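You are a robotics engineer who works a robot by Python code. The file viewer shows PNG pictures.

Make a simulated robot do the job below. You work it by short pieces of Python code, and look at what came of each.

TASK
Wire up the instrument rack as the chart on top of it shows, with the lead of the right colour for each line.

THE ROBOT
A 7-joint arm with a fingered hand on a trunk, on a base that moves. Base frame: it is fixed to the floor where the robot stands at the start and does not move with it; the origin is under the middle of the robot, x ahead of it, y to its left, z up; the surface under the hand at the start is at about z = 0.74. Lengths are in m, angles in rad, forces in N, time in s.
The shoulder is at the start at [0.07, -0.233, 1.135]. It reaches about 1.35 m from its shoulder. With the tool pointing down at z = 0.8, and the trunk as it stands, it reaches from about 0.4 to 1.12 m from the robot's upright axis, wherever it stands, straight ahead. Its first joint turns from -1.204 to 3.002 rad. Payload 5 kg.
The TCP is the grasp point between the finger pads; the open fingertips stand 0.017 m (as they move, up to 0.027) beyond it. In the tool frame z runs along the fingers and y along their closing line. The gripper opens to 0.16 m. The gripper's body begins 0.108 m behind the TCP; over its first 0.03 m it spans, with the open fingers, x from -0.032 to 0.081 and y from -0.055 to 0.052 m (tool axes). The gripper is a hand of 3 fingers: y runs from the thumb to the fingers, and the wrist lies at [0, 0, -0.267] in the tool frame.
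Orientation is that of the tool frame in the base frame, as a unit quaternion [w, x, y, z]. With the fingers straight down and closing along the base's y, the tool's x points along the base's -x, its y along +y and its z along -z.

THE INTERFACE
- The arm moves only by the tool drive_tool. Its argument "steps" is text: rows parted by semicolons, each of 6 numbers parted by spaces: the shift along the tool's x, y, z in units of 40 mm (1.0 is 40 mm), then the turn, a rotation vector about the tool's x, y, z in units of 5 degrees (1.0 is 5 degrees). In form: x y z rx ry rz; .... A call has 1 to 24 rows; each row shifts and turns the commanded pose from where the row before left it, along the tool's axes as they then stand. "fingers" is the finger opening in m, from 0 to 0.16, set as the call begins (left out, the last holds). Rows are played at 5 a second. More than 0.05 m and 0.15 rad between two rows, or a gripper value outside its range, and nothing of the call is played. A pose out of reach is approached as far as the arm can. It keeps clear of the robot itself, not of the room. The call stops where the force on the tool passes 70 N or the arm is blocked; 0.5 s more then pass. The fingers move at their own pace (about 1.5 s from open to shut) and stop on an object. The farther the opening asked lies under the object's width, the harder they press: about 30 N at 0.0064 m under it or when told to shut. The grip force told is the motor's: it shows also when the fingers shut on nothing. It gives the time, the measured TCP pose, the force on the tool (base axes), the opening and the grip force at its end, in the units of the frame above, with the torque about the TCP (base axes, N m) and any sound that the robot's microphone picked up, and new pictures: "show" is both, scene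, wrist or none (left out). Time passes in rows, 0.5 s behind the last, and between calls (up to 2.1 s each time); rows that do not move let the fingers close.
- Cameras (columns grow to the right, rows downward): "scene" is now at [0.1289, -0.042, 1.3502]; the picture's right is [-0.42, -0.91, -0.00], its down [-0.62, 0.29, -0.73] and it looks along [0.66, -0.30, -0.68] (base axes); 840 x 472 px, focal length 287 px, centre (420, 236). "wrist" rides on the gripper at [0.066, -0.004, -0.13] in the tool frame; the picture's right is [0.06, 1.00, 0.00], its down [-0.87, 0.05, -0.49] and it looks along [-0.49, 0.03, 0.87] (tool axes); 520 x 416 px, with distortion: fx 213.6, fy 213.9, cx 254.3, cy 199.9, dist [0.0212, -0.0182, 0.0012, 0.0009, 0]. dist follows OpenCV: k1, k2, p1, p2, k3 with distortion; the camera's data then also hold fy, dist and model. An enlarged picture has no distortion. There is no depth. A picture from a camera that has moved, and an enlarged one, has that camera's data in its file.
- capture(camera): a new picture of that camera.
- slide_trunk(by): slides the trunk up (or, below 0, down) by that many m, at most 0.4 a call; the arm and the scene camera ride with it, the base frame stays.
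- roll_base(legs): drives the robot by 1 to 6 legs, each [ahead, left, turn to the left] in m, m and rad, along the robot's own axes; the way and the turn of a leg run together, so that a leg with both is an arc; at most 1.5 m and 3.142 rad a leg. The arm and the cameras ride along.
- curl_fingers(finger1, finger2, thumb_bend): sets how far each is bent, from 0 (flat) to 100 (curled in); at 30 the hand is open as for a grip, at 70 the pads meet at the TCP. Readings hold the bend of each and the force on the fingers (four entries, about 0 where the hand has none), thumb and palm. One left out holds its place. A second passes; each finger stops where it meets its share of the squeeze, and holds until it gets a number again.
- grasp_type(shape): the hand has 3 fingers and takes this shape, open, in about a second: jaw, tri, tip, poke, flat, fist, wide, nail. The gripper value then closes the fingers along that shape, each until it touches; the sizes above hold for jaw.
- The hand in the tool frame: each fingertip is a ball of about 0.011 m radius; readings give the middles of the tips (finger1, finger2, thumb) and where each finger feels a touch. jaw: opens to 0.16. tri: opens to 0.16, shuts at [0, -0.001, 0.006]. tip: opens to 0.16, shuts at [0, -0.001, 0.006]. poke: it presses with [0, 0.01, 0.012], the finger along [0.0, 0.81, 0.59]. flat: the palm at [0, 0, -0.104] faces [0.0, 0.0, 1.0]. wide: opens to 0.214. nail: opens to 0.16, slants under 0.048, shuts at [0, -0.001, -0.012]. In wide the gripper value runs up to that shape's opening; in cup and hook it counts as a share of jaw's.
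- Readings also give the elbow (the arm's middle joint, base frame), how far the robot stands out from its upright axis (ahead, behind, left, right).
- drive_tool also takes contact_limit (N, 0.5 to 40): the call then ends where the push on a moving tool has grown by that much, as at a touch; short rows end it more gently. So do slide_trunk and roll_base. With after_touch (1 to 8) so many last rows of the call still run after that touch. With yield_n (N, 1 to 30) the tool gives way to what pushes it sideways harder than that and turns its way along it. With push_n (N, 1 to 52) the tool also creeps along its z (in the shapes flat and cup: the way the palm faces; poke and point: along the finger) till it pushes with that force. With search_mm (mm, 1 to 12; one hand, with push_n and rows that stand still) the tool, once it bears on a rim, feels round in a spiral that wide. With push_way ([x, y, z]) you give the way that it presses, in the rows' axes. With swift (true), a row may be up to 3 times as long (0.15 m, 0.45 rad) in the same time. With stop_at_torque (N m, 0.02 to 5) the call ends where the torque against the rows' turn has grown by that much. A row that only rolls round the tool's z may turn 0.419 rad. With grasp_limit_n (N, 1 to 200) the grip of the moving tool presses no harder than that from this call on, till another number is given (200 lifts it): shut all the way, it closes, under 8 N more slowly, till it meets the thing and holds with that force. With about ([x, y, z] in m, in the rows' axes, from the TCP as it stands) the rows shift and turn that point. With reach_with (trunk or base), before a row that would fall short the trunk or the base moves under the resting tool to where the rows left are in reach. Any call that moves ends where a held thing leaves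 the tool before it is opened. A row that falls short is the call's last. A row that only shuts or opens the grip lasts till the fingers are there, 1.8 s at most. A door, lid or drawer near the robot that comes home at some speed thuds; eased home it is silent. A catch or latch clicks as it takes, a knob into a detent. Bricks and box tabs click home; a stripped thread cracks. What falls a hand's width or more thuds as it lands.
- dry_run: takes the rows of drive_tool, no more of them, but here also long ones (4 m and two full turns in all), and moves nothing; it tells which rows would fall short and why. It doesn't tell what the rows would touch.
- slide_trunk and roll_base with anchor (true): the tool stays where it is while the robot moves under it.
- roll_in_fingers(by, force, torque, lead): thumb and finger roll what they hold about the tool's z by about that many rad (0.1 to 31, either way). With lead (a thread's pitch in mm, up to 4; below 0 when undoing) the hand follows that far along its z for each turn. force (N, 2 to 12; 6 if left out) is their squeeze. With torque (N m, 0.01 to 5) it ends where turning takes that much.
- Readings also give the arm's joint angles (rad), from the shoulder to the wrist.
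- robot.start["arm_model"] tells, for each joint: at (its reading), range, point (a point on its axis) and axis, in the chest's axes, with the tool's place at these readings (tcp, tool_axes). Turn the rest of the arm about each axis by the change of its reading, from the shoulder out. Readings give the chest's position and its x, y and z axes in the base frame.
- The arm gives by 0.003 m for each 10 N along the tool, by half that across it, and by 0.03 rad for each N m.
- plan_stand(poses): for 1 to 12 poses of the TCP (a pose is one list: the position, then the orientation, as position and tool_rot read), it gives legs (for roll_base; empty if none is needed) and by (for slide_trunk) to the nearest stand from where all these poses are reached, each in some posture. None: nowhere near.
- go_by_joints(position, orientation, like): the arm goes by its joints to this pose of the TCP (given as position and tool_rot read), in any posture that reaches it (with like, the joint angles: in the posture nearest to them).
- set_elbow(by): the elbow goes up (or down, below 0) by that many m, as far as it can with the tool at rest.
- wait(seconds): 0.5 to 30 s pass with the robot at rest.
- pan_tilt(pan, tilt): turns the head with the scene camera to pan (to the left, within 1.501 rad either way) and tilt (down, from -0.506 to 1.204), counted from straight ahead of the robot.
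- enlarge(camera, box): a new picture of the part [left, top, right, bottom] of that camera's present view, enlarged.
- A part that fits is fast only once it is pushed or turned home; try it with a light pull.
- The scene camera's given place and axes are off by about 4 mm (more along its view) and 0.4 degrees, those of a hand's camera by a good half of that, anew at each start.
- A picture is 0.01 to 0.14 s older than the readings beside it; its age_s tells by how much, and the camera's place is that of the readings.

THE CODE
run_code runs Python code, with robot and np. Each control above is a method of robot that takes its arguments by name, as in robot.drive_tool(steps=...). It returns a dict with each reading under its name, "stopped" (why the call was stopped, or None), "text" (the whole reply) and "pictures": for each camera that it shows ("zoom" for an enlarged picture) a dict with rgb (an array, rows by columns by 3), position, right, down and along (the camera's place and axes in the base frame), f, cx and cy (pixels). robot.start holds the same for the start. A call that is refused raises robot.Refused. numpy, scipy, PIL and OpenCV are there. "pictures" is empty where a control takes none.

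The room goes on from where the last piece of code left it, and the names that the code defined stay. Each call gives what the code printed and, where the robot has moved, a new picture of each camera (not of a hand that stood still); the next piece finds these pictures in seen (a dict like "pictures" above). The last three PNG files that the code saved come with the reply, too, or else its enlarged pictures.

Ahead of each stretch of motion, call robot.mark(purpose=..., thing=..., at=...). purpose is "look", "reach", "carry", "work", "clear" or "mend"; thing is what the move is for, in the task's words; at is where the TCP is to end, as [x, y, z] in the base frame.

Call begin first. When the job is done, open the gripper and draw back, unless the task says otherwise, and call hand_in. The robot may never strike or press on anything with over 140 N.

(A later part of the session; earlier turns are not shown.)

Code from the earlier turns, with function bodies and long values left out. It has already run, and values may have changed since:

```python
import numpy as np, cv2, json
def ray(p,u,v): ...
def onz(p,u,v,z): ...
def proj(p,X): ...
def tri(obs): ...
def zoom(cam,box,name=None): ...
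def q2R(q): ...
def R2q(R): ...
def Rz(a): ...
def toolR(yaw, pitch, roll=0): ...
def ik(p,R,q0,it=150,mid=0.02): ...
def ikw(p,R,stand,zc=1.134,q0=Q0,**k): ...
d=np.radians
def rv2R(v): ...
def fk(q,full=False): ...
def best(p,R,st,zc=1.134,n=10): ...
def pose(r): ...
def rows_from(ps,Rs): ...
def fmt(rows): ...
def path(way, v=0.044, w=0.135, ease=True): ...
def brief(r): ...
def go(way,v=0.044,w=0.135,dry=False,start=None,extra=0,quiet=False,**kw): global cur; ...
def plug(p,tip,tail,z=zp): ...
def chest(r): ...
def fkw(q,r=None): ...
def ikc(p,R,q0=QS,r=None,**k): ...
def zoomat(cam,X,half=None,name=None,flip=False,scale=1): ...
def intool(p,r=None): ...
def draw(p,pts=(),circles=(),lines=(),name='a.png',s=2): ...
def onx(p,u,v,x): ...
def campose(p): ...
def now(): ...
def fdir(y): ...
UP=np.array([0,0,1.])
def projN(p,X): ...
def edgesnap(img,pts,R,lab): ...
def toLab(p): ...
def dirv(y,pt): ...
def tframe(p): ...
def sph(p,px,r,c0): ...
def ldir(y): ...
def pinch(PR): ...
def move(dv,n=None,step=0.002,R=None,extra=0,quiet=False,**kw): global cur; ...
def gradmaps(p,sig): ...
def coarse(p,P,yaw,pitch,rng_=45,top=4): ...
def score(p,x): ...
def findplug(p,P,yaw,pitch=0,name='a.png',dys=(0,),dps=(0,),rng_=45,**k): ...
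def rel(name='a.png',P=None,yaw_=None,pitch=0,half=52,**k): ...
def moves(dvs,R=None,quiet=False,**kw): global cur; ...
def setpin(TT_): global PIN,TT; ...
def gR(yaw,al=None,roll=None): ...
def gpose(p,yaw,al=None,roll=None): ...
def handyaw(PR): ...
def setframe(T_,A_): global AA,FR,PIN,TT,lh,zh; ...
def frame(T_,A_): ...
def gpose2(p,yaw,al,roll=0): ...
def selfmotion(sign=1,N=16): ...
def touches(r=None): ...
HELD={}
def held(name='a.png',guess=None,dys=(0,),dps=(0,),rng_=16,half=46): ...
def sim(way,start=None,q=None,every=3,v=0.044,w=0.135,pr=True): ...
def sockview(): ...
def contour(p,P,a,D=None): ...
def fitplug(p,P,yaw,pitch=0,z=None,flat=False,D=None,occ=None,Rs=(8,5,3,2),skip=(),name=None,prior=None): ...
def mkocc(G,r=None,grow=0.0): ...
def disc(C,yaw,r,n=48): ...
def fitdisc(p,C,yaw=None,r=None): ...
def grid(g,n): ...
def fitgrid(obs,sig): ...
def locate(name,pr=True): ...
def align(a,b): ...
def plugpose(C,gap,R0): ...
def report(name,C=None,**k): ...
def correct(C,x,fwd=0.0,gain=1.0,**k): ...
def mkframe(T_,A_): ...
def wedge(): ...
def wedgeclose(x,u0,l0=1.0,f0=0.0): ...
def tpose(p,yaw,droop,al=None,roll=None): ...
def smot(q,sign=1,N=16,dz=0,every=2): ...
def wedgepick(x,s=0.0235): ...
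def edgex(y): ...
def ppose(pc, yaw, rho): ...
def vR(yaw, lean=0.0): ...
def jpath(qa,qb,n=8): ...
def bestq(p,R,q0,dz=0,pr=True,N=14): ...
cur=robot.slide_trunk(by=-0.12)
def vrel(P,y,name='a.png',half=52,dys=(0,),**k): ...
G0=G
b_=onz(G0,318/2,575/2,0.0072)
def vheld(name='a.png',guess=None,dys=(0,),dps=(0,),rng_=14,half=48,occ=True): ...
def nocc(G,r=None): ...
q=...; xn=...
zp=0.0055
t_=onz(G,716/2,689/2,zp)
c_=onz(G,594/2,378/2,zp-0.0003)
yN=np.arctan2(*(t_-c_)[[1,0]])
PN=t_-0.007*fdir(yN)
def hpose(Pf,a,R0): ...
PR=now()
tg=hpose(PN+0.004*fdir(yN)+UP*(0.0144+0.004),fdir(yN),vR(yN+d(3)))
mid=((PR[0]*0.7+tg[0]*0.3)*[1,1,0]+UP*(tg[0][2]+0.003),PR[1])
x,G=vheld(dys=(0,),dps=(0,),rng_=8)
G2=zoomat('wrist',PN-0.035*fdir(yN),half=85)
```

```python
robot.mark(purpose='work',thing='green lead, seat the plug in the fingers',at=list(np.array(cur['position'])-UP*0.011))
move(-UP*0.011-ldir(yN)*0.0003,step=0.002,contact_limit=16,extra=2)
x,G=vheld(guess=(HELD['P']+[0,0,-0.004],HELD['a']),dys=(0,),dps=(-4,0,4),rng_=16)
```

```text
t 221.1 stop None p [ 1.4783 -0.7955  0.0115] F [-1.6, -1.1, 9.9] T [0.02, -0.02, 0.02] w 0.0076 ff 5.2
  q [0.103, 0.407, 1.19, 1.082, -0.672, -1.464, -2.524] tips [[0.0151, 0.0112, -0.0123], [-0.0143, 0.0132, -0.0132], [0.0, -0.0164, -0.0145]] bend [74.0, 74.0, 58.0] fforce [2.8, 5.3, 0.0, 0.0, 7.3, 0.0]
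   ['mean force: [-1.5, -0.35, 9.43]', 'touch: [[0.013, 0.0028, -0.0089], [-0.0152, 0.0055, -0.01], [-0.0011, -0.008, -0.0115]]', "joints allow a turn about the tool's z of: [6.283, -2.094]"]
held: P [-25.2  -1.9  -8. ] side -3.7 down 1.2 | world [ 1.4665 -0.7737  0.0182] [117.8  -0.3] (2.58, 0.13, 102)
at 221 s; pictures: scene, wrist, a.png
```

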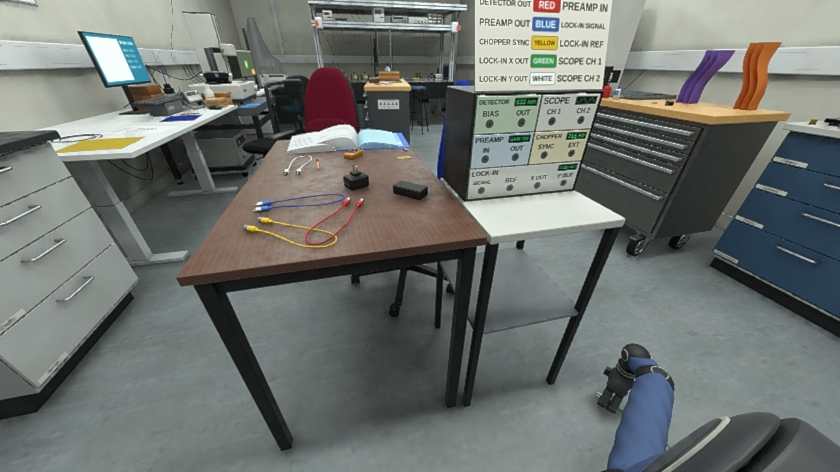

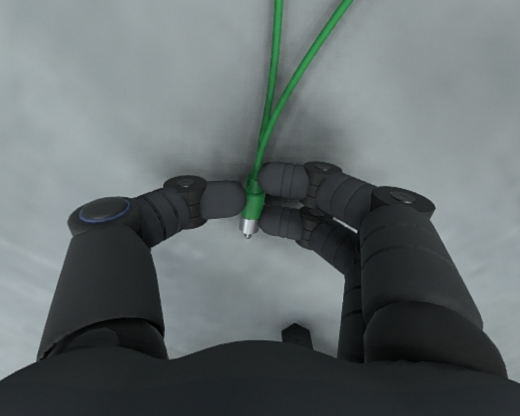

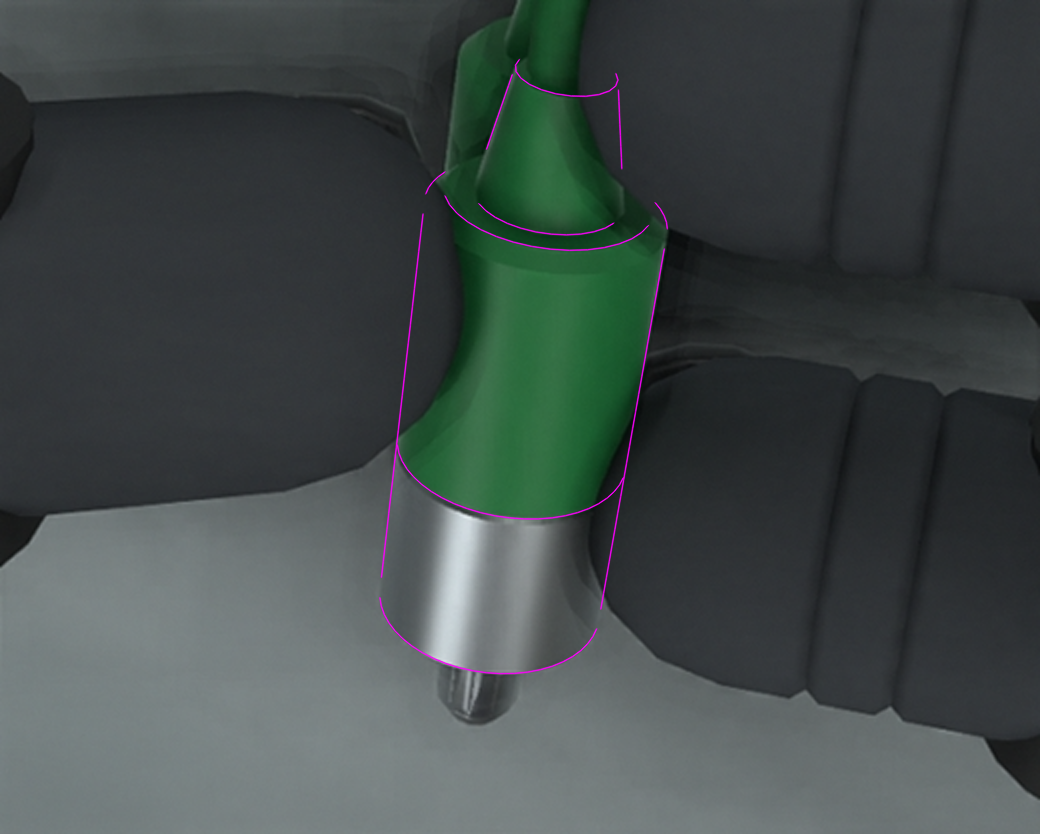

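```python
moves([0*UP]*3,fingers=0,grasp_limit_n=1.5)
x,G=vheld(guess=(HELD['P']+[0,0,-0.002],HELD['a']),dys=(0,),dps=(-4,0,4),rng_=16)
```

```text
t 222.1 stop None p [ 1.4783 -0.7954  0.0114] F [0.1, -0.3, 9.7] T [0.05, 0.01, -0.03] w 0.008 ff 1.4
  q [0.103, 0.407, 1.19, 1.082, -0.672, -1.464, -2.524] tips [[0.0151, 0.0112, -0.0123], [-0.0154, 0.0126, -0.0116], [0.0, -0.0164, -0.0145]] bend [74.0, 73.0, 58.0] fforce [2.3, 3.6, 0.1, 0.1, 6.0, 0.1]
   ['mean force: [-1.18, -0.32, 10.05]', 'touch: [[0.0125, 0.0035, -0.0099], [-0.015, 0.0043, -0.0103], [-0.0009, -0.0079, -0.011]]', "joints allow a turn about the tool's z of: [6.283, -2.094]"]
held: P [-25.2  -1.8  -7.9] side -3.7 down 1.2 | world [ 1.4664 -0.7737  0.0181] [117.8  -0.3] (2.43, 0.11, 99)
at 222 s; pictures: scene, wrist, a.png
```

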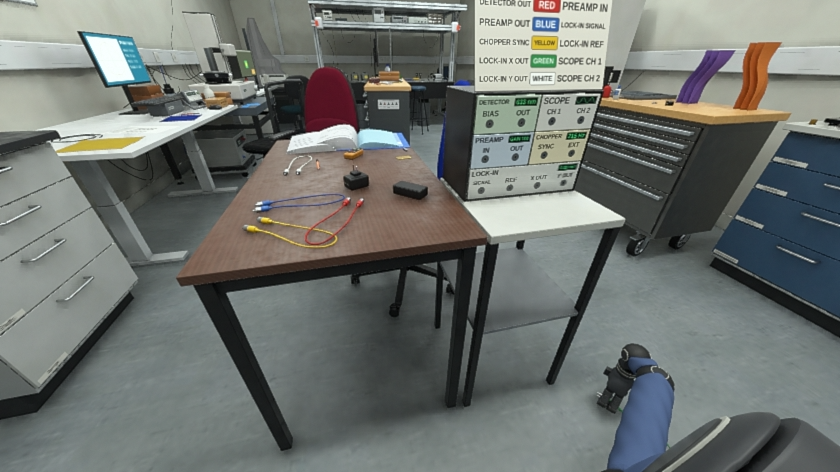

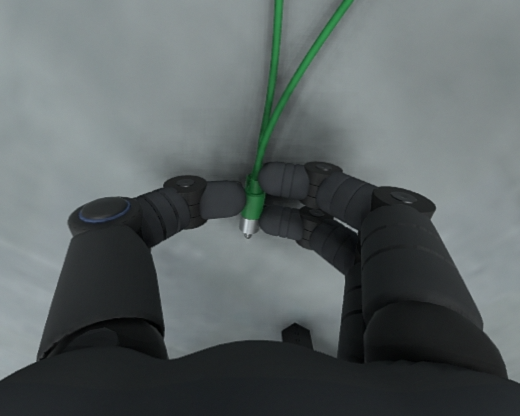

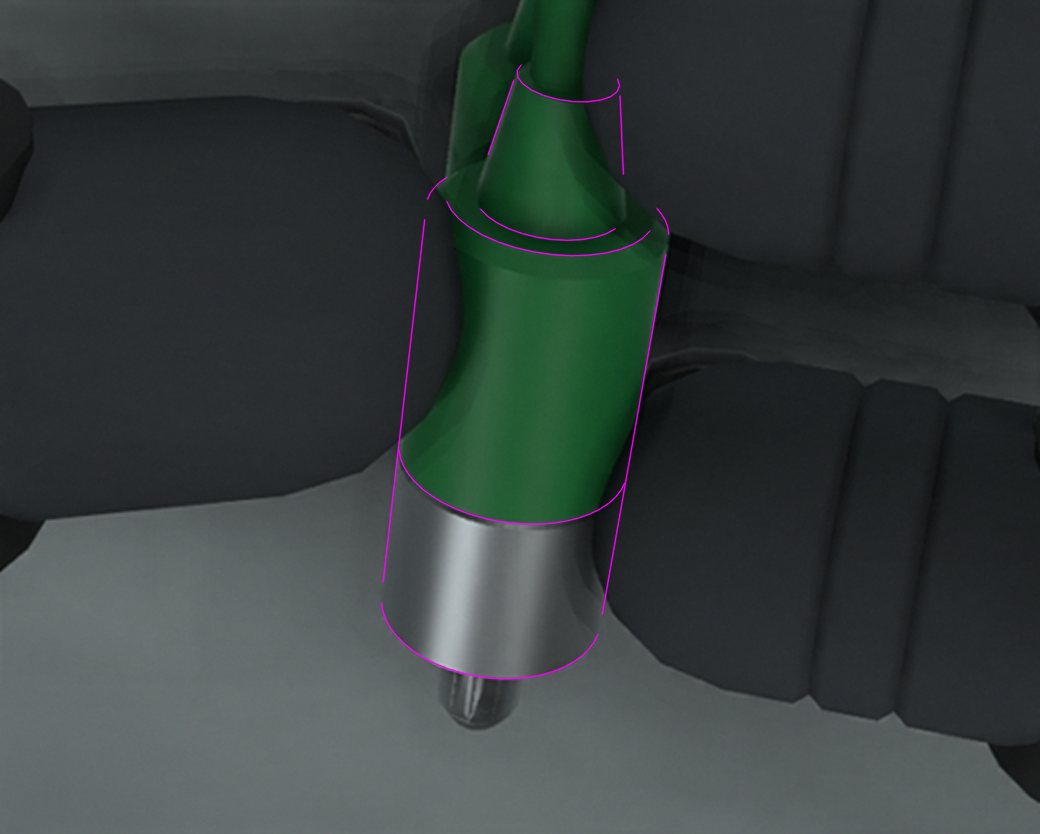

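```python
moves([0*UP]*3,fingers=0.0105)
x,G=vheld(guess=(HELD['P']+[0,0,-0.003],HELD['a']),dys=(0,),dps=(-4,0,4),rng_=20)
```

```text
t 223.9 stop None p [ 1.4793 -0.7964  0.0121] F [0.8, -0.3, 1.7] T [0.04, 0.0, -0.02] w 0.0103 ff 0.1
  q [0.105, 0.408, 1.192, 1.082, -0.675, -1.471, -2.524] tips [[0.0145, 0.0159, -0.0124], [-0.0146, 0.0161, -0.0115], [-0.0002, -0.0172, -0.0134]] bend [72.0, 72.0, 59.0] fforce [0.0, 0.1, 0.1, 0.0, 0.2, 0.0]
   ['mean force: [-0.5, 0.02, 0.96]', "joints allow a turn about the tool's z of: [6.283, -2.094]"]
held: P [-22.5  -0.6  -9.3] side -3.4 down 6.3 | world [ 1.4671 -0.7766  0.0208] [118.   -5.6] (1.82, 0.39, 110)
at 224 s; pictures: scene, wrist, a.png
```

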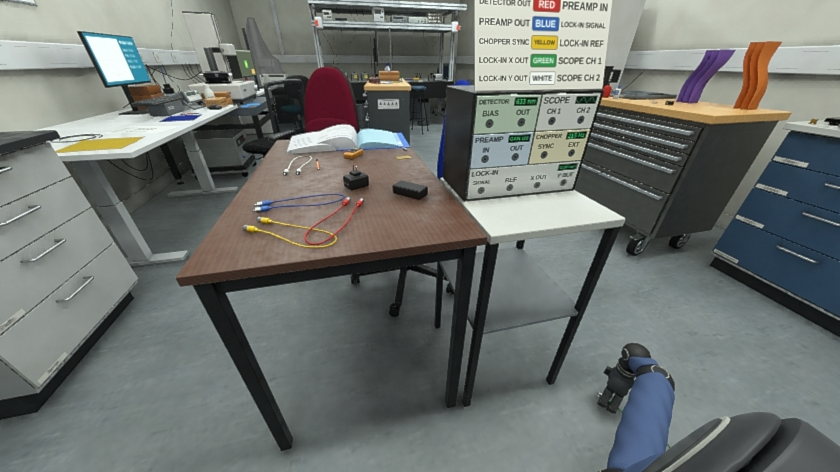

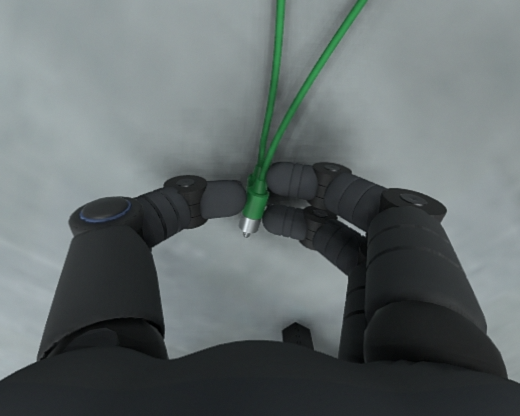

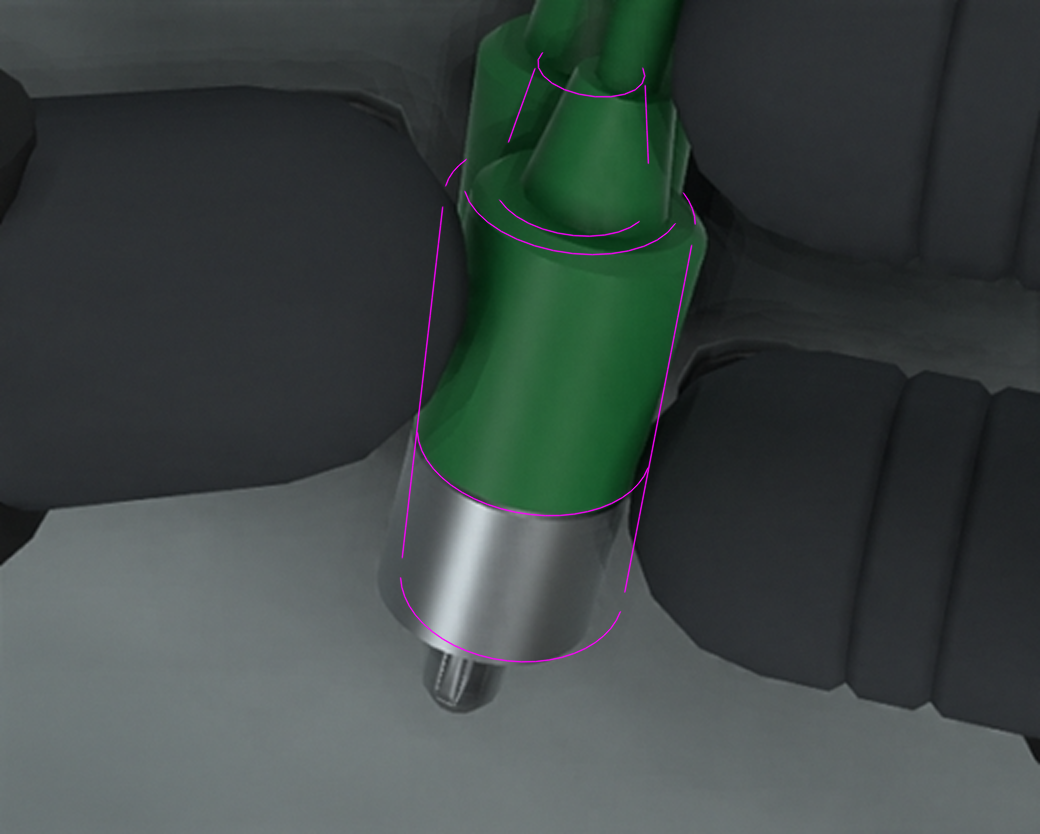

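```python
x,G=vheld(guess=(np.array([-0.0235,-0.0025,-0.009]),np.array([-np.cos(d(10)),-np.sin(d(10)),0])),dys=(-3,0,3),dps=(-2,2),rng_=14)
```

```text
held: P [-25.2  -2.3  -6.9] side -9.6 down 1.2 | world [ 1.4671 -0.7734  0.0185] [111.9  -0.4] (3.13, 0.14, 144)
at 224 s; pictures: a.png
```

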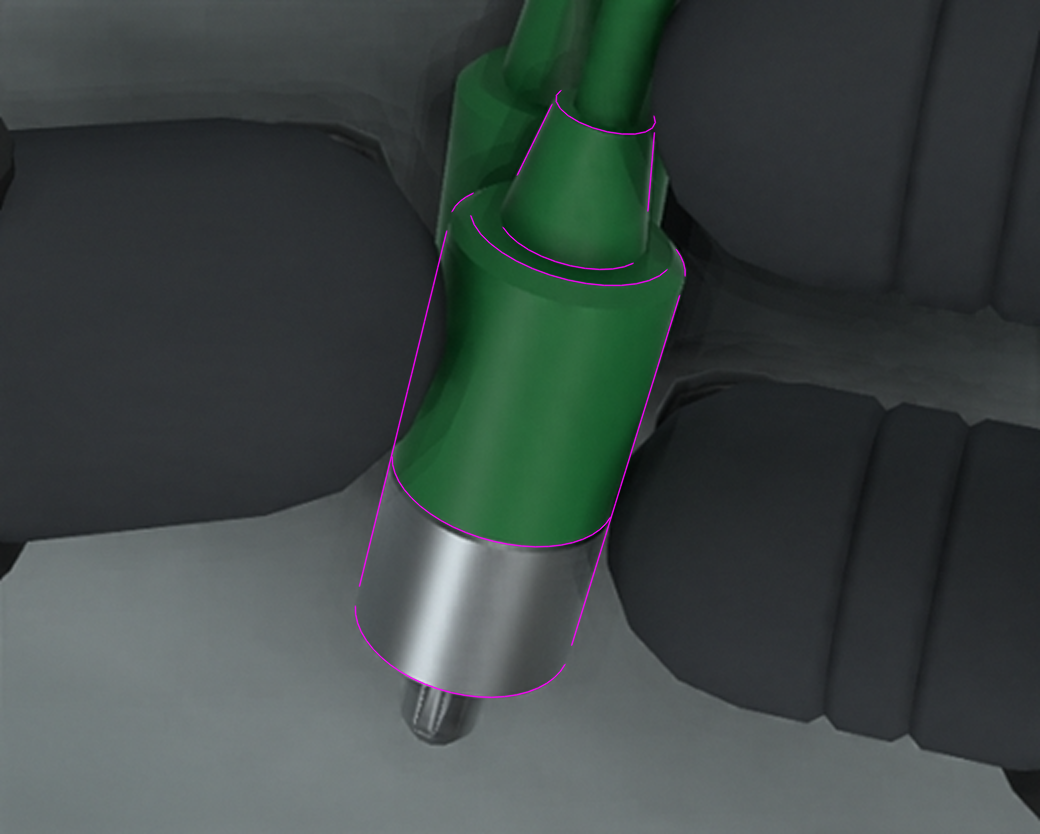

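```python
move(-UP*0.0052,step=0.002,extra=1)
x,G=vheld(guess=(HELD['P']+[0,0,-0.005],HELD['a']),dys=(0,),dps=(0,),rng_=14)
```

```text
t 224.9 stop None p [ 1.4778 -0.7969  0.0013] F [0.0, 0.3, 0.3] T [-0.03, 0.0, 0.03] w 0.0105 ff 0.0
  q [0.096, 0.41, 1.178, 1.065, -0.668, -1.447, -2.519] tips [[0.0145, 0.0159, -0.0124], [-0.0146, 0.0161, -0.0115], [-0.0002, -0.0172, -0.0134]] bend [72.0, 72.0, 59.0] fforce [0.1, 0.0, 0.0, 0.1, 0.4, 0.0]
   ['touch: [-, -, [-0.0016, -0.0069, -0.0096]]', "joints allow a turn about the tool's z of: [6.283, -2.094]"]
held: P [-23.8  -1.  -12.5] side -9.2 down 5.4 | world [ 1.4647 -0.7751  0.0144] [112.4  -4.5] (1.26, 0.3, 95)
at 225 s; pictures: scene, wrist, a.png
```

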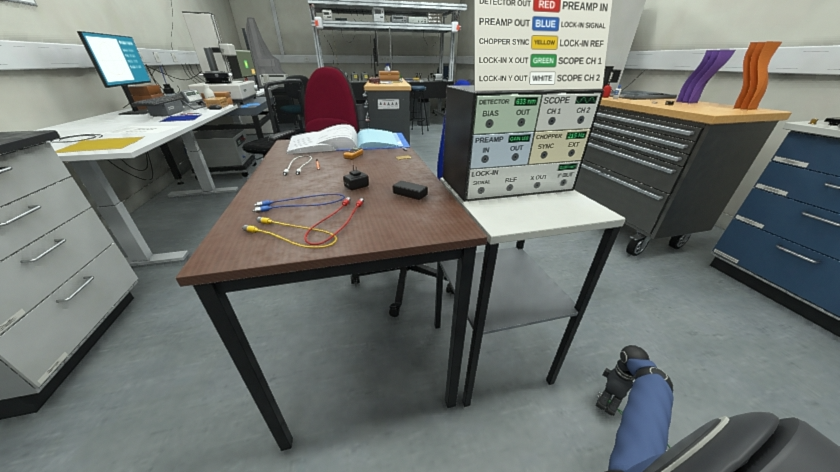

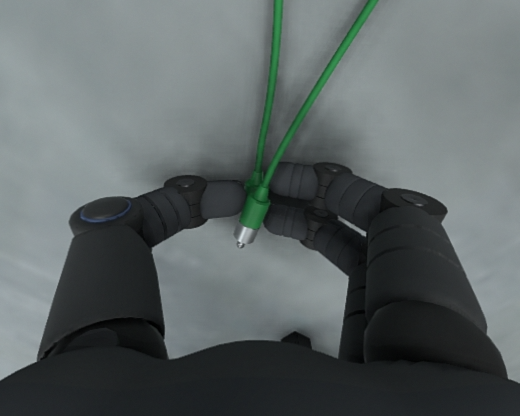

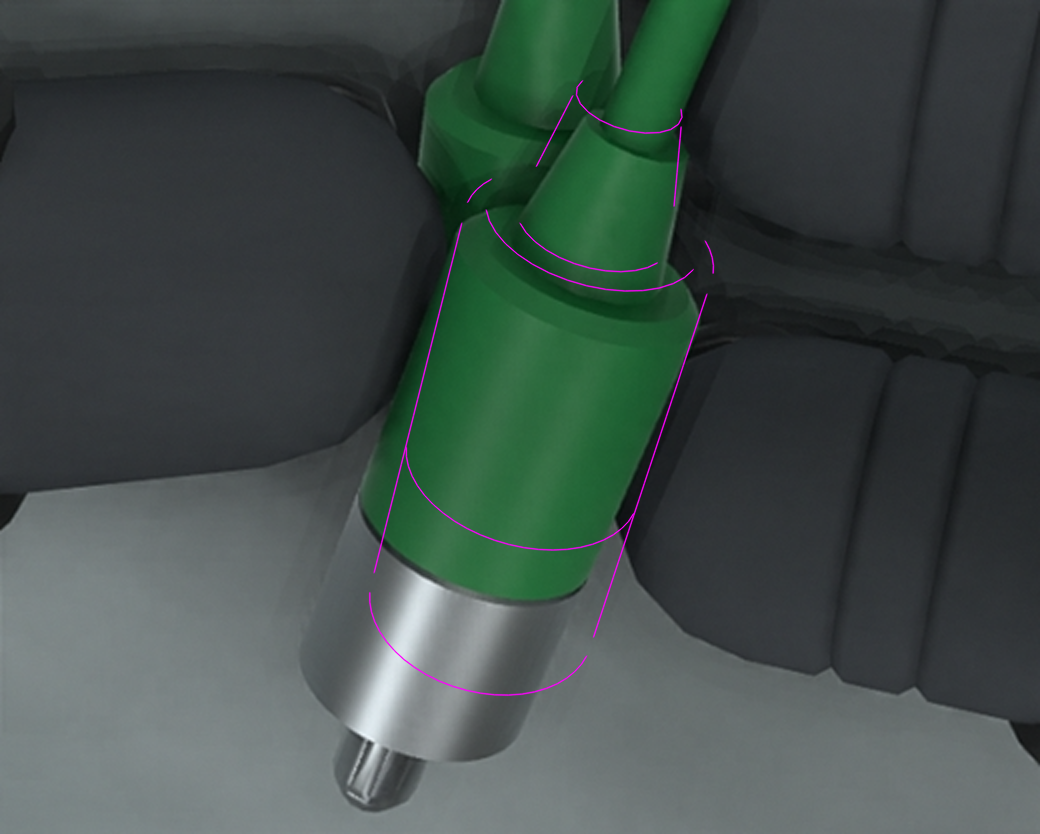

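```python
x,G=vheld(guess=(np.array([-0.0245,-0.004,-0.0175]),np.array([-np.cos(d(15)),-np.sin(d(15)),0])),dys=(-3,0,3),dps=(0,),rng_=16,occ=False)
```

```text
held: P [-24.2  -5.1 -19.2] side -16.2 down -2.9 | world [ 1.468  -0.7727  0.0211] [105.4   3.8] (3.72, 0.21, 159)
at 225 s; pictures: a.png
```

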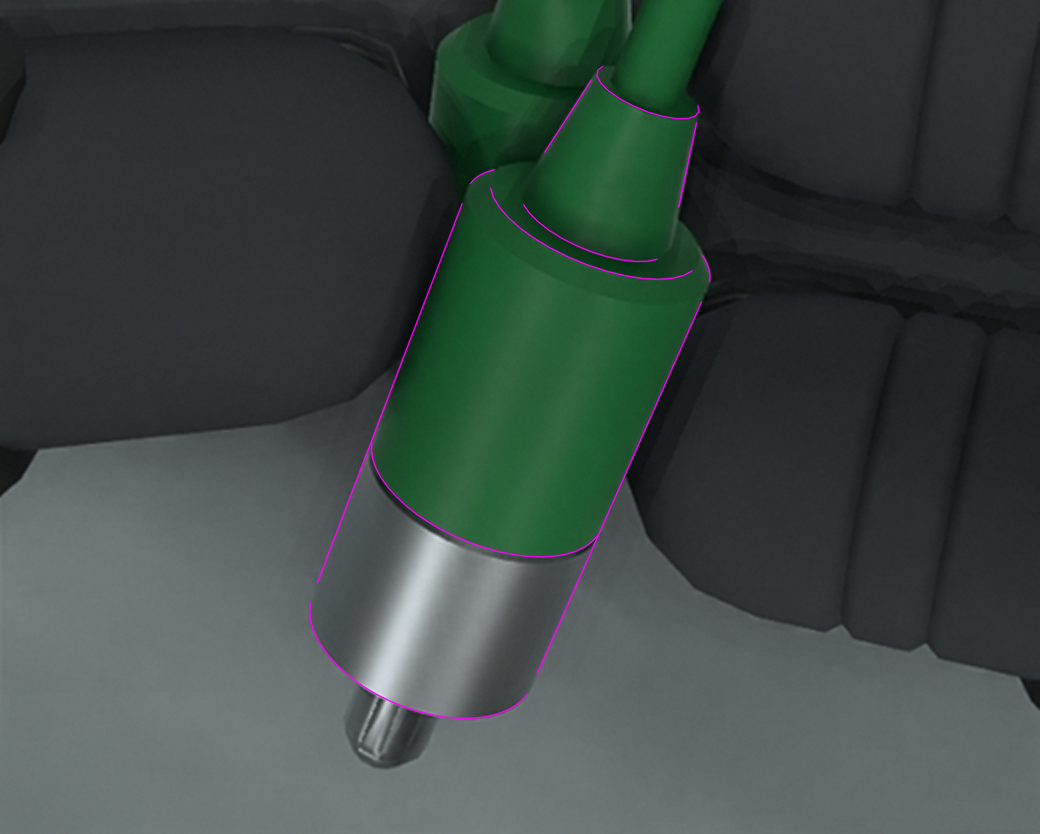

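```python
move(UP*0.005,step=0.002,extra=1)
x,G=vheld(guess=(HELD['P']+[0,0.001,0.005],HELD['a']),dys=(0,4),dps=(-3,0),rng_=20)
```

```text
t 225.9 stop None p [ 1.4781 -0.7959  0.0072] F [-1.0, 0.2, -1.1] T [0.0, 0.0, 0.0] w 0.0105 ff 0.0
  q [0.099, 0.408, 1.185, 1.075, -0.675, -1.457, -2.517] tips [[0.0145, 0.0159, -0.0124], [-0.0146, 0.0161, -0.0115], [-0.0002, -0.0172, -0.0134]] bend [72.0, 72.0, 59.0] fforce [0.0, 0.0, 0.1, 0.1, 0.2, 0.0]
   ["joints allow a turn about the tool's z of: [6.283, -2.094]"]
held: P [-24.5  -3.2 -12.2] side -13.7 down 6.1 | world [ 1.4675 -0.7749  0.0186] [107.7  -5.2] (3.71, 0.05, 144)
at 226 s; pictures: scene, wrist, a.png
```

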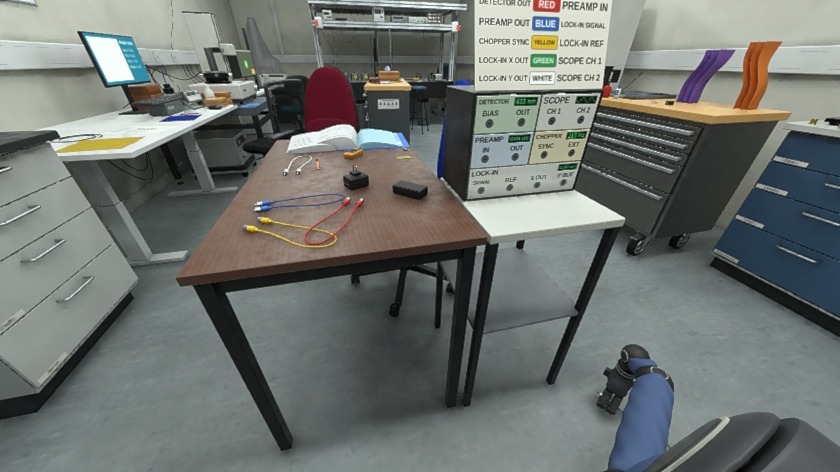

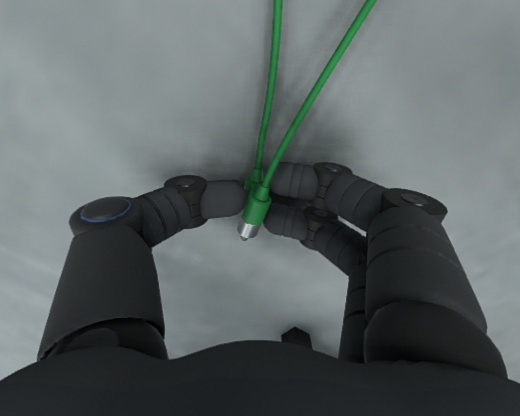

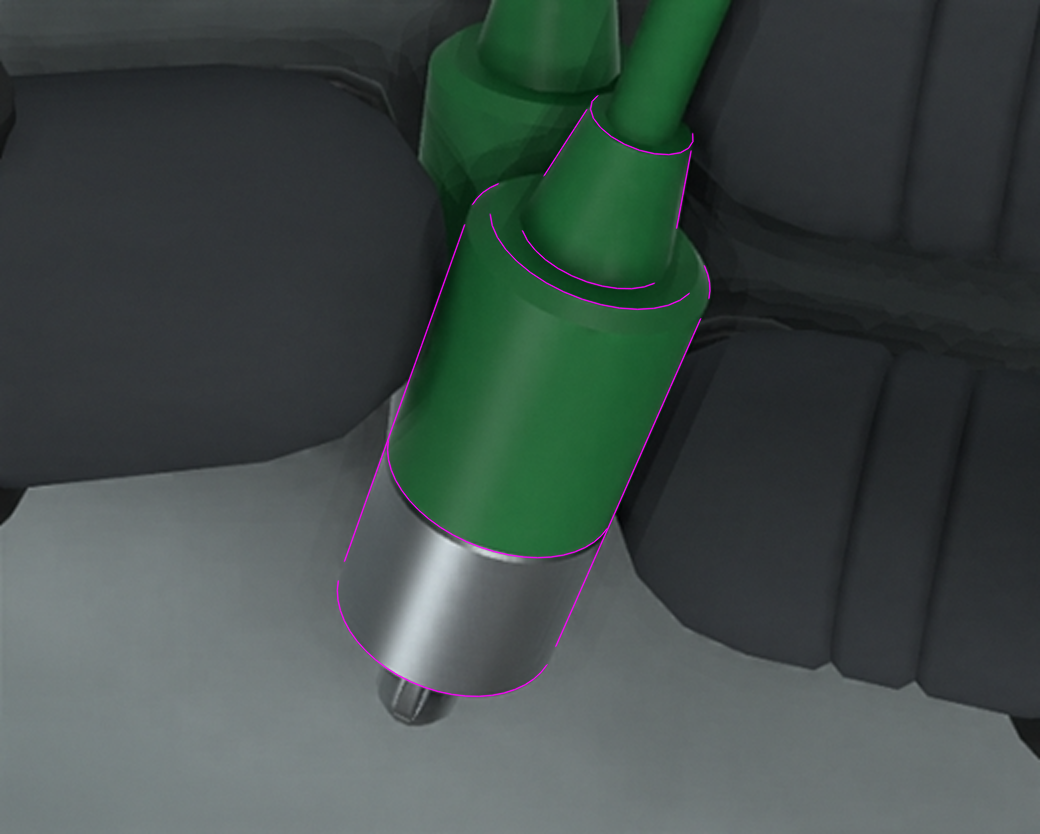

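```python
moves([UP*0.001,0*UP,0*UP,0*UP],fingers=0,grasp_limit_n=6)
moves([UP*0.004,UP*0.006,0*UP],fingers=0,grasp_limit_n=14)
x,G=vheld(dys=(0,4,8),dps=(-3,0,3),rng_=16)
```

```text
t 226.8 stop None p [ 1.4776 -0.7967  0.0066] F [0.8, 0.5, 1.4] T [0.0, 0.0, 0.01] w 0.0043 ff 6.0
  q [0.101, 0.408, 1.187, 1.077, -0.677, -1.461, -2.517] tips [[0.0154, 0.0126, -0.0121], [-0.0147, 0.0142, -0.0108], [-0.0001, -0.0145, -0.0136]] bend [74.0, 73.0, 60.0] fforce [1.2, 3.6, 0.0, 0.0, 5.0, 0.0]
   ['mean force: [-0.23, 0.03, 0.41]', 'touch: [[0.0099, 0.0036, -0.0068], [-0.0091, 0.0073, -0.0003], [-0.0064, -0.0057, -0.0026]]', "joints allow a turn about the tool's z of: [6.283, -2.094]"]
t 227.9 stop None p [ 1.4773 -0.7955  0.0177] F [0.7, 0.6, 0.4] T [-0.01, 0.0, 0.01] w 0.0001 ff 14.0
  q [0.108, 0.403, 1.203, 1.1, -0.693, -1.487, -2.513] tips [[0.0151, 0.0068, -0.0138], [-0.0147, 0.0066, -0.014], [0.0001, -0.0055, -0.016]] bend [76.0, 76.0, 86.0] fforce [0.1, 0.0, 0.0, 0.0, 0.1, 0.0]
   ["joints allow a turn about the tool's z of: [6.283, -2.094]"]
held: P [-26.6  -0.8 -10.7] side -13.5 down 4.9 | world [ 1.4634 -0.774   0.0294] [108.1  -4. ] (0.55, 0.14, 7)
at 228 s; pictures: scene, wrist, a.png
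```

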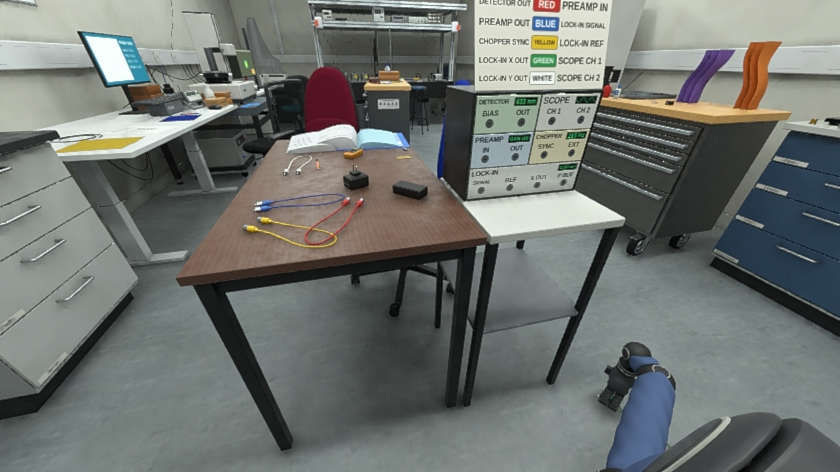

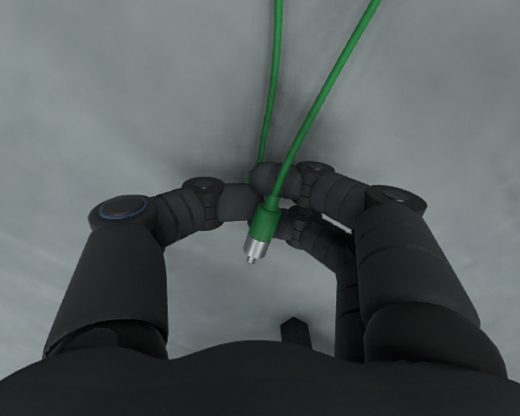

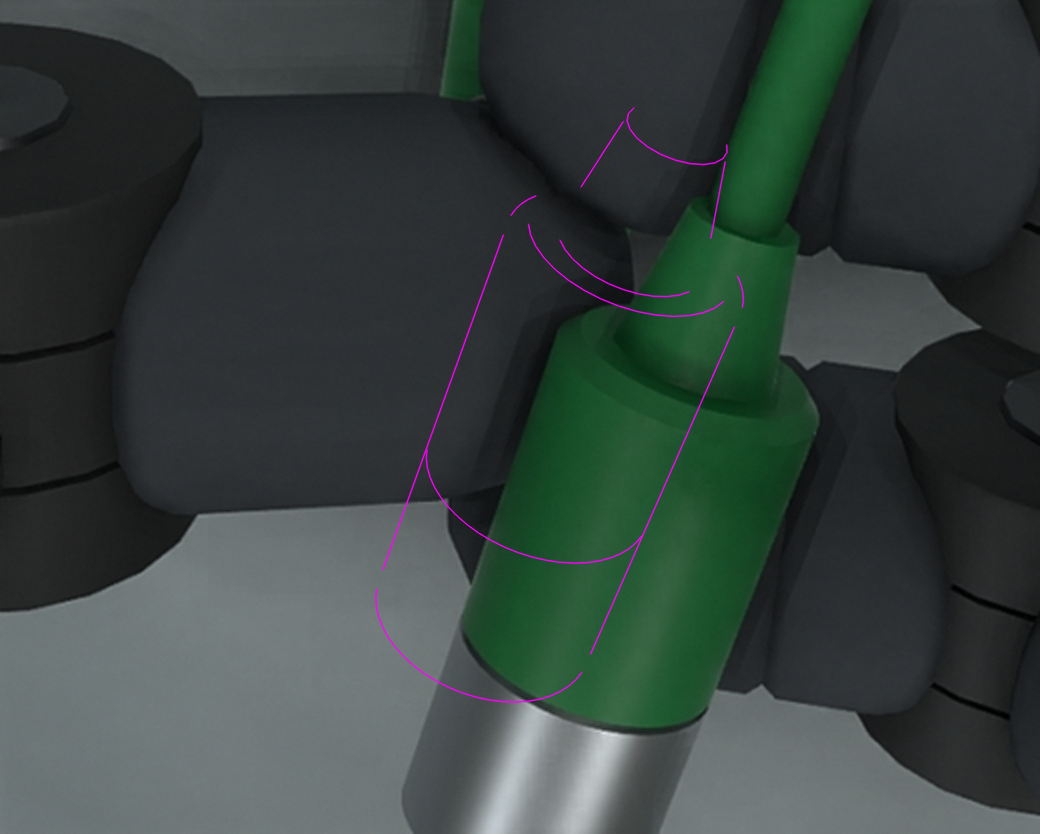

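```python
HELD.clear()
pp,RR=gpose([1.425,-0.815,0.012],d(105))
print(cur['chest position'])
for dz in (0.10,0.16):
    print('dz',dz);o=bestq(pp,RR,[-0.5,0.6,0.5,1.2,-0.6,0.8,1.8],dz=dz,N=14)
```

```text
[0.6125, -1.2876, 0.8581]
dz 0.1
0.00 [-0.22  0.44  1.37  0.95 -1.47 -0.05  0.9 ] [ 1.11 -1.24  0.28] r 0.50
0.05 [-0.26  0.45  1.29  0.97 -1.42  0.03  0.93] [ 1.12 -1.26  0.28] r 0.51
0.18 [-0.36  0.47  1.14  1.02 -1.29  0.21  1.02] [ 1.13 -1.3   0.3 ] r 0.52
0.32 [-0.45  0.51  0.99  1.06 -1.14  0.36  1.12] [ 1.15 -1.33  0.32] r 0.54
0.49 [-0.54  0.55  0.85  1.11 -0.97  0.48  1.24] [ 1.18 -1.35  0.35] r 0.57
0.53 [-0.62  0.6   0.73  1.15 -0.78  0.58  1.37] [ 1.2  -1.37  0.38] r 0.59
0.46 [-0.69  0.66  0.61  1.19 -0.58  0.64  1.52] [ 1.22 -1.38  0.41] r 0.62
0.40 [-0.75  0.72  0.49  1.21 -0.37  0.69  1.67] [ 1.24 -1.38  0.44] r 0.64
0.35 [-0.8   0.78  0.38  1.22 -0.16  0.71  1.82] [ 1.27 -1.38  0.46] r 0.66
0.32 [-0.84  0.85  0.25  1.23  0.05  0.72  1.98] [ 1.29 -1.37  0.49] r 0.68
0.30 [-0.85  0.92  0.12  1.22  0.26  0.7   2.13] [ 1.31 -1.35  0.51] r 0.70
0.31 [-0.85  0.99 -0.03  1.2   0.47  0.67  2.27] [ 1.32 -1.32  0.52] r 0.71
0.34 [-0.81  1.06 -0.19  1.18  0.65  0.62  2.41] [ 1.33 -1.29  0.54] r 0.72
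0.40 [-0.75  1.12 -0.38  1.15  0.82  0.56  2.53] [ 1.34 -1.26  0.55] r 0.73
dz 0.16
0.00 [-0.27  0.42  1.35  1.14 -1.47 -0.01  1.07] [ 1.1  -1.27  0.22] r 0.49
0.00 [-0.27  0.42  1.35  1.14 -1.47 -0.01  1.07] [ 1.1  -1.27  0.22] r 0.49
0.13 [-0.37  0.44  1.22  1.18 -1.33  0.14  1.13] [ 1.12 -1.31  0.23] r 0.51
0.29 [-0.48  0.48  1.07  1.22 -1.18  0.29  1.22] [ 1.14 -1.35  0.26] r 0.53
0.46 [-0.59  0.53  0.94  1.26 -1.    0.41  1.33] [ 1.17 -1.38  0.29] r 0.56
0.47 [-0.68  0.58  0.82  1.3  -0.81  0.51  1.45] [ 1.2  -1.4   0.33] r 0.59
0.38 [-0.77  0.65  0.71  1.33 -0.61  0.58  1.58] [ 1.22 -1.41  0.37] r 0.62
0.30 [-0.85  0.71  0.6   1.35 -0.39  0.63  1.72] [ 1.25 -1.42  0.4 ] r 0.65
0.23 [-0.92  0.78  0.49  1.36 -0.18  0.65  1.87] [ 1.27 -1.41  0.44] r 0.67
0.18 [-0.97  0.86  0.38  1.36  0.04  0.66  2.01] [ 1.3  -1.39  0.47] r 0.69
0.14 [-1.01  0.94  0.27  1.36  0.26  0.65  2.16] [ 1.32 -1.37  0.5 ] r 0.71
0.12 [-1.03  1.03  0.13  1.34  0.47  0.61  2.3 ] [ 1.34 -1.34  0.52] r 0.73
0.13 [-1.03  1.11 -0.02  1.32  0.66  0.56  2.42] [ 1.35 -1.3   0.54] r 0.74
0.17 [-0.98  1.19 -0.2   1.29  0.84  0.5   2.54] [ 1.36 -1.27  0.55] r 0.75
at 228 s; pictures: none, as the robot has not moved
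```

```python
robot.mark(purpose='mend',thing='green lead, lay the plug down to grip it anew',at=list(np.array(cur['position'])+ldir(yN)*0.06))
PR=now()
go([(PR[0]+ldir(yN)*0.03+UP*0.003,PR[1]),(PR[0]+ldir(yN)*0.06+UP*0.002,PR[1])],start=PR,v=0.015,quiet=True)
moves([0*UP,0*UP,0*UP,UP*0.01,UP*0.03,UP*0.03,UP*0.02],fingers=0.035)
G=zoomat('wrist',np.array([1.44,-0.81,0.006]),half=100,name='a.png',scale=2)
```

```text
t 232.1 stop None p [ 1.426  -0.8239  0.1111] F [-1.2, -0.6, 0.3] T [-0.01, 0.03, -0.01] w 0.0331 ff 0.1
  q [0.213, 0.244, 1.391, 1.447, -0.792, -1.778, -2.585] tips [[0.0145, 0.0283, -0.0115], [-0.0152, 0.0283, -0.0121], [-0.0002, -0.0303, -0.013]] bend [66.0, 66.0, 51.0] fforce [0.0, 0.0, 0.0, 0.1, 0.1, 0.0]
   ["joints allow a turn about the tool's z of: [6.283, -0.873]"]
at 232 s; pictures: scene, wrist, a.png
```

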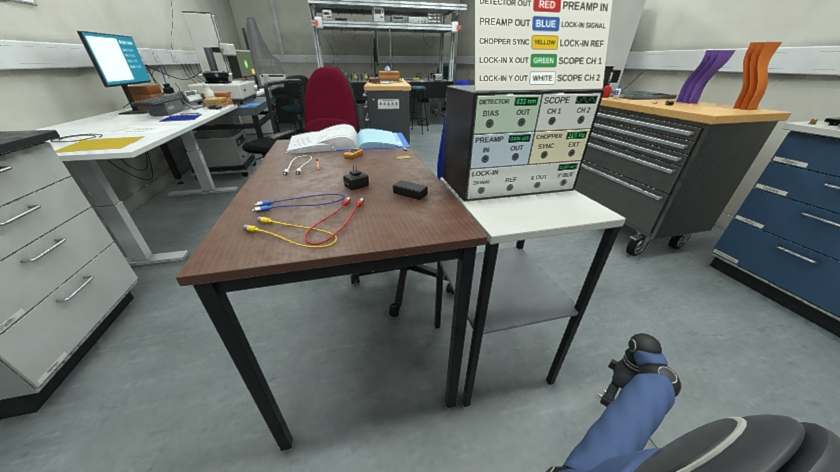

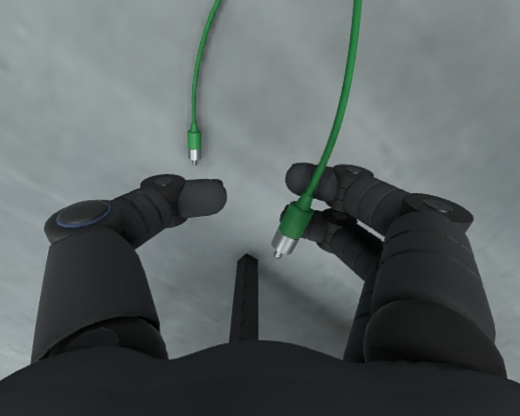

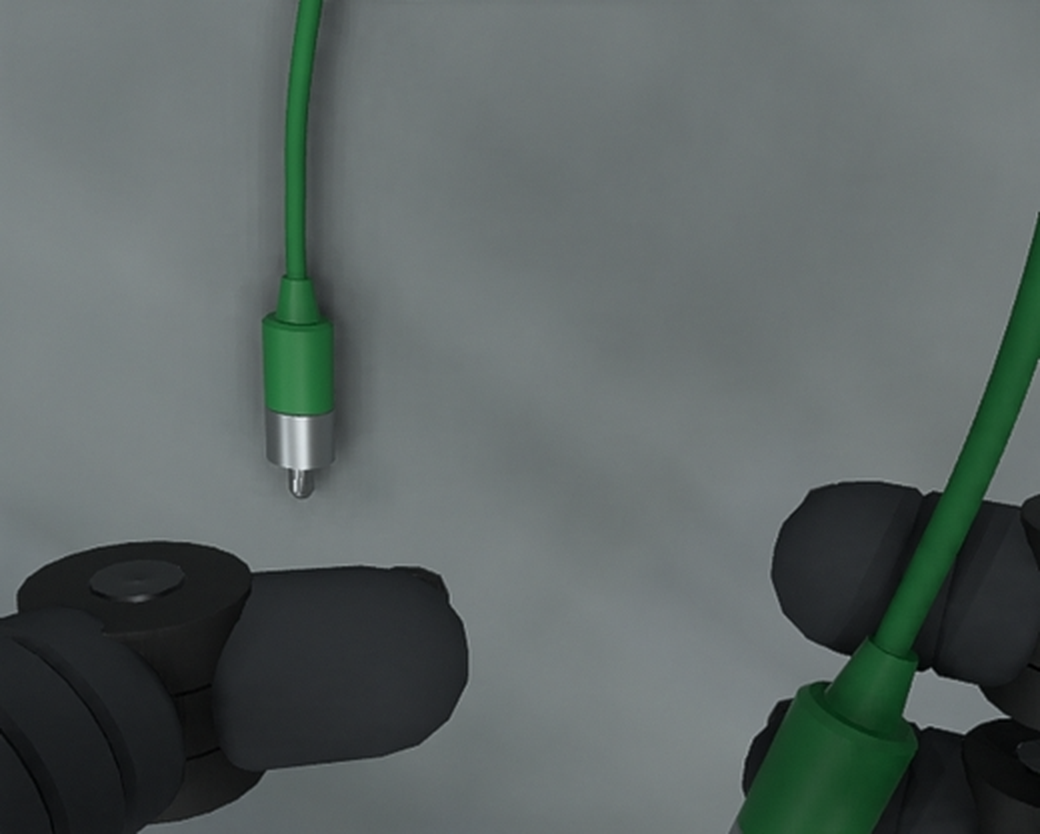

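```python
move(-UP*0.086-ldir(yN)*0.008,step=0.03,quiet=True)
moves([0*UP]*4,fingers=0.065)
G=zoomat('wrist',np.array([1.43,-0.81,0.006]),half=150,name='a.png',scale=2)
```

```text
t 235.0 stop None p [ 1.4319 -0.8216  0.0247] F [-0.3, 0.3, 1.3] T [0.0, -0.04, -0.05] w 0.0641 ff 0.0
  q [0.101, 0.291, 1.267, 1.267, -0.756, -1.566, -2.498] tips [[0.0148, 0.0425, 0.0006], [-0.0145, 0.0428, 0.0005], [-0.0002, -0.0436, -0.0013]] bend [55.0, 55.0, 45.0] fforce [0.1, 0.0, 0.0, 0.0, 1.0, 0.0]
   ['mean force: [-0.09, -0.3, 0.34]', 'touch: [-, -, [0.0035, -0.0483, 0.0135]]', "joints allow a turn about the tool's z of: [6.283, -2.269]"]
at 235 s; pictures: scene, wrist, a.png
```

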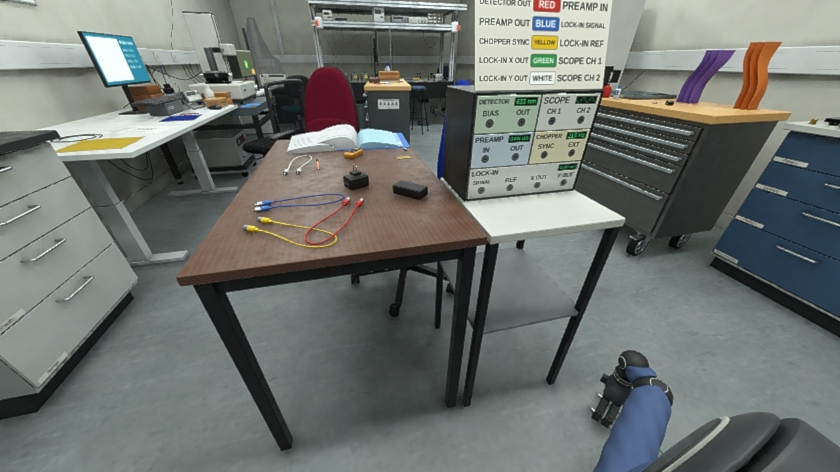

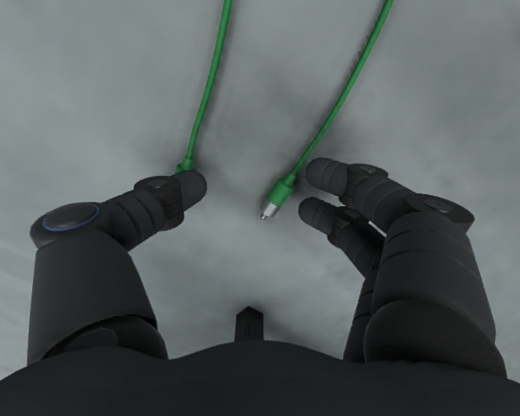

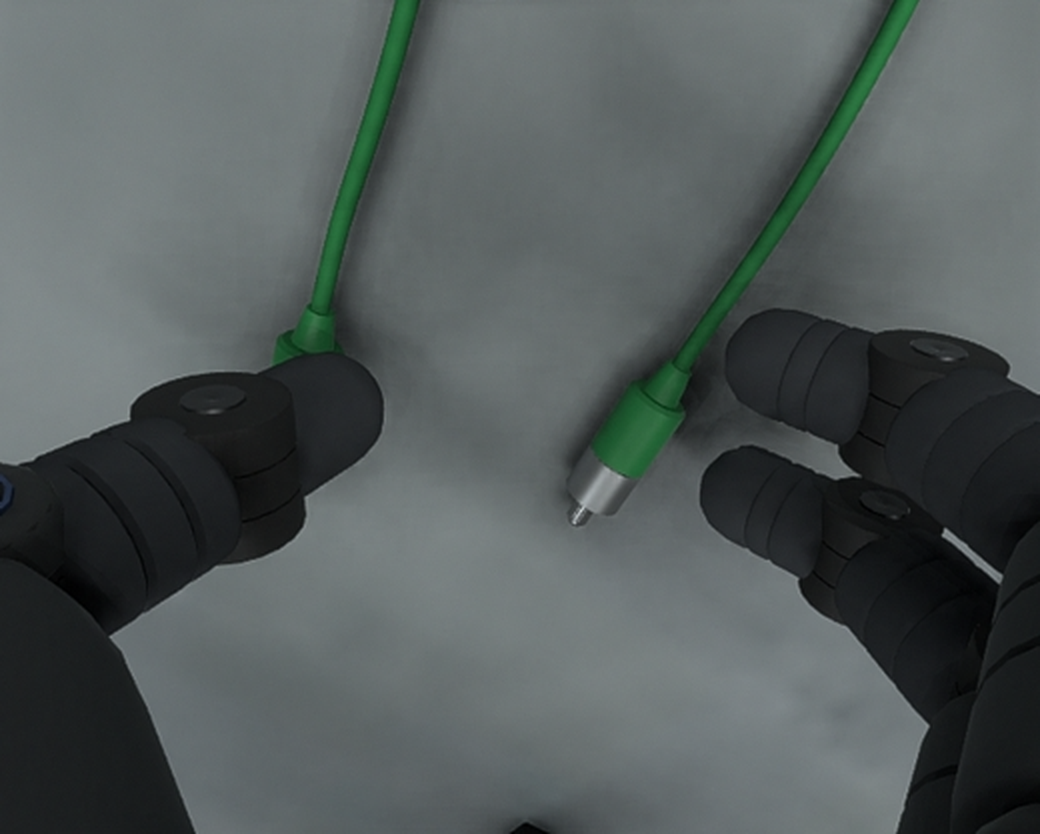

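```python
G0=G
move(UP*0.11,step=0.035,quiet=True,extra=1)
PL=[]
for f_,t_ in [((590,498),(683,366)),((297,480),(322,310))]:
    a_=onz(G0,f_[0]/2,f_[1]/2,0.006);b_=onz(G0,t_[0]/2,t_[1]/2,0.006);yy=np.arctan2(*(a_-b_)[[1,0]])
    x,G=vrel(b_+0.038*fdir(yy),yy,dys=(-5,0,5),rng_=30,half=44,z=0.006,name='a.png' if not PL else 'b.png');PL.append(x)
y=PL[0][3];P=PL[0][:3]
hp=gpose(P-0.07*fdir(y)+UP*(0.12+0.05),y)
qh,e1_,e2_=ikc(hp[0],hp[1],np.array([-0.7,0.6,0.72,1.4,-0.6,0.4,1.5]),it=80,mid=0);print(qh.round(2),e1_,e2_)
jpath(np.array(cur['joint angles']),qh)
```

```text
front [ 1.405  -0.8041  0.006 ] yaw 96.7 (3.92, 0.28, 157) | in tool mm [-26.9  11.9 126.6] yaw rel -24.9
front [ 1.4677 -0.7722  0.006 ] yaw 103.4 (3.94, 0.43, 157) | in tool mm [-21.2 -58.3 127. ] yaw rel -18.2
[-0.81  0.47  0.83  1.47 -0.61  0.45  1.59] 9.046818034225951e-10 4.908541958703674e-09
0.00 [ 1.428 -0.823  0.14 ] z [ 0.    0.02 -1.  ] elb [ 0.98 -1.02  0.34] wr [ 1.43 -0.83  0.41]
0.12 [ 1.481 -0.818  0.134] z [ 0.17  0.14 -0.98] elb [ 1.   -1.09  0.33] wr [ 1.44 -0.86  0.39]
0.25 [ 1.522 -0.811  0.136] z [ 0.3   0.27 -0.91] elb [ 1.03 -1.15  0.33] wr [ 1.44 -0.88  0.38]
0.38 [ 1.545 -0.802  0.144] z [ 0.38  0.42 -0.83] elb [ 1.05 -1.22  0.34] wr [ 1.44 -0.91  0.36]
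0.50 [ 1.549 -0.795  0.153] z [ 0.39  0.56 -0.73] elb [ 1.07 -1.28  0.36] wr [ 1.45 -0.95  0.35]
0.62 [ 1.535 -0.796  0.161] z [ 0.34  0.7  -0.63] elb [ 1.09 -1.34  0.38] wr [ 1.44 -0.98  0.33]
0.75 [ 1.504 -0.807  0.168] z [ 0.23  0.81 -0.54] elb [ 1.11 -1.39  0.42] wr [ 1.44 -1.02  0.31]
0.88 [ 1.46  -0.833  0.174] z [ 0.08  0.89 -0.45] elb [ 1.13 -1.44  0.46] wr [ 1.44 -1.07  0.29]
1.00 [ 1.41  -0.877  0.184] z [-0.1   0.93 -0.36] elb [ 1.15 -1.48  0.5 ] wr [ 1.44 -1.12  0.28]
at 237 s; pictures: scene, wrist, a.png, b.png
```

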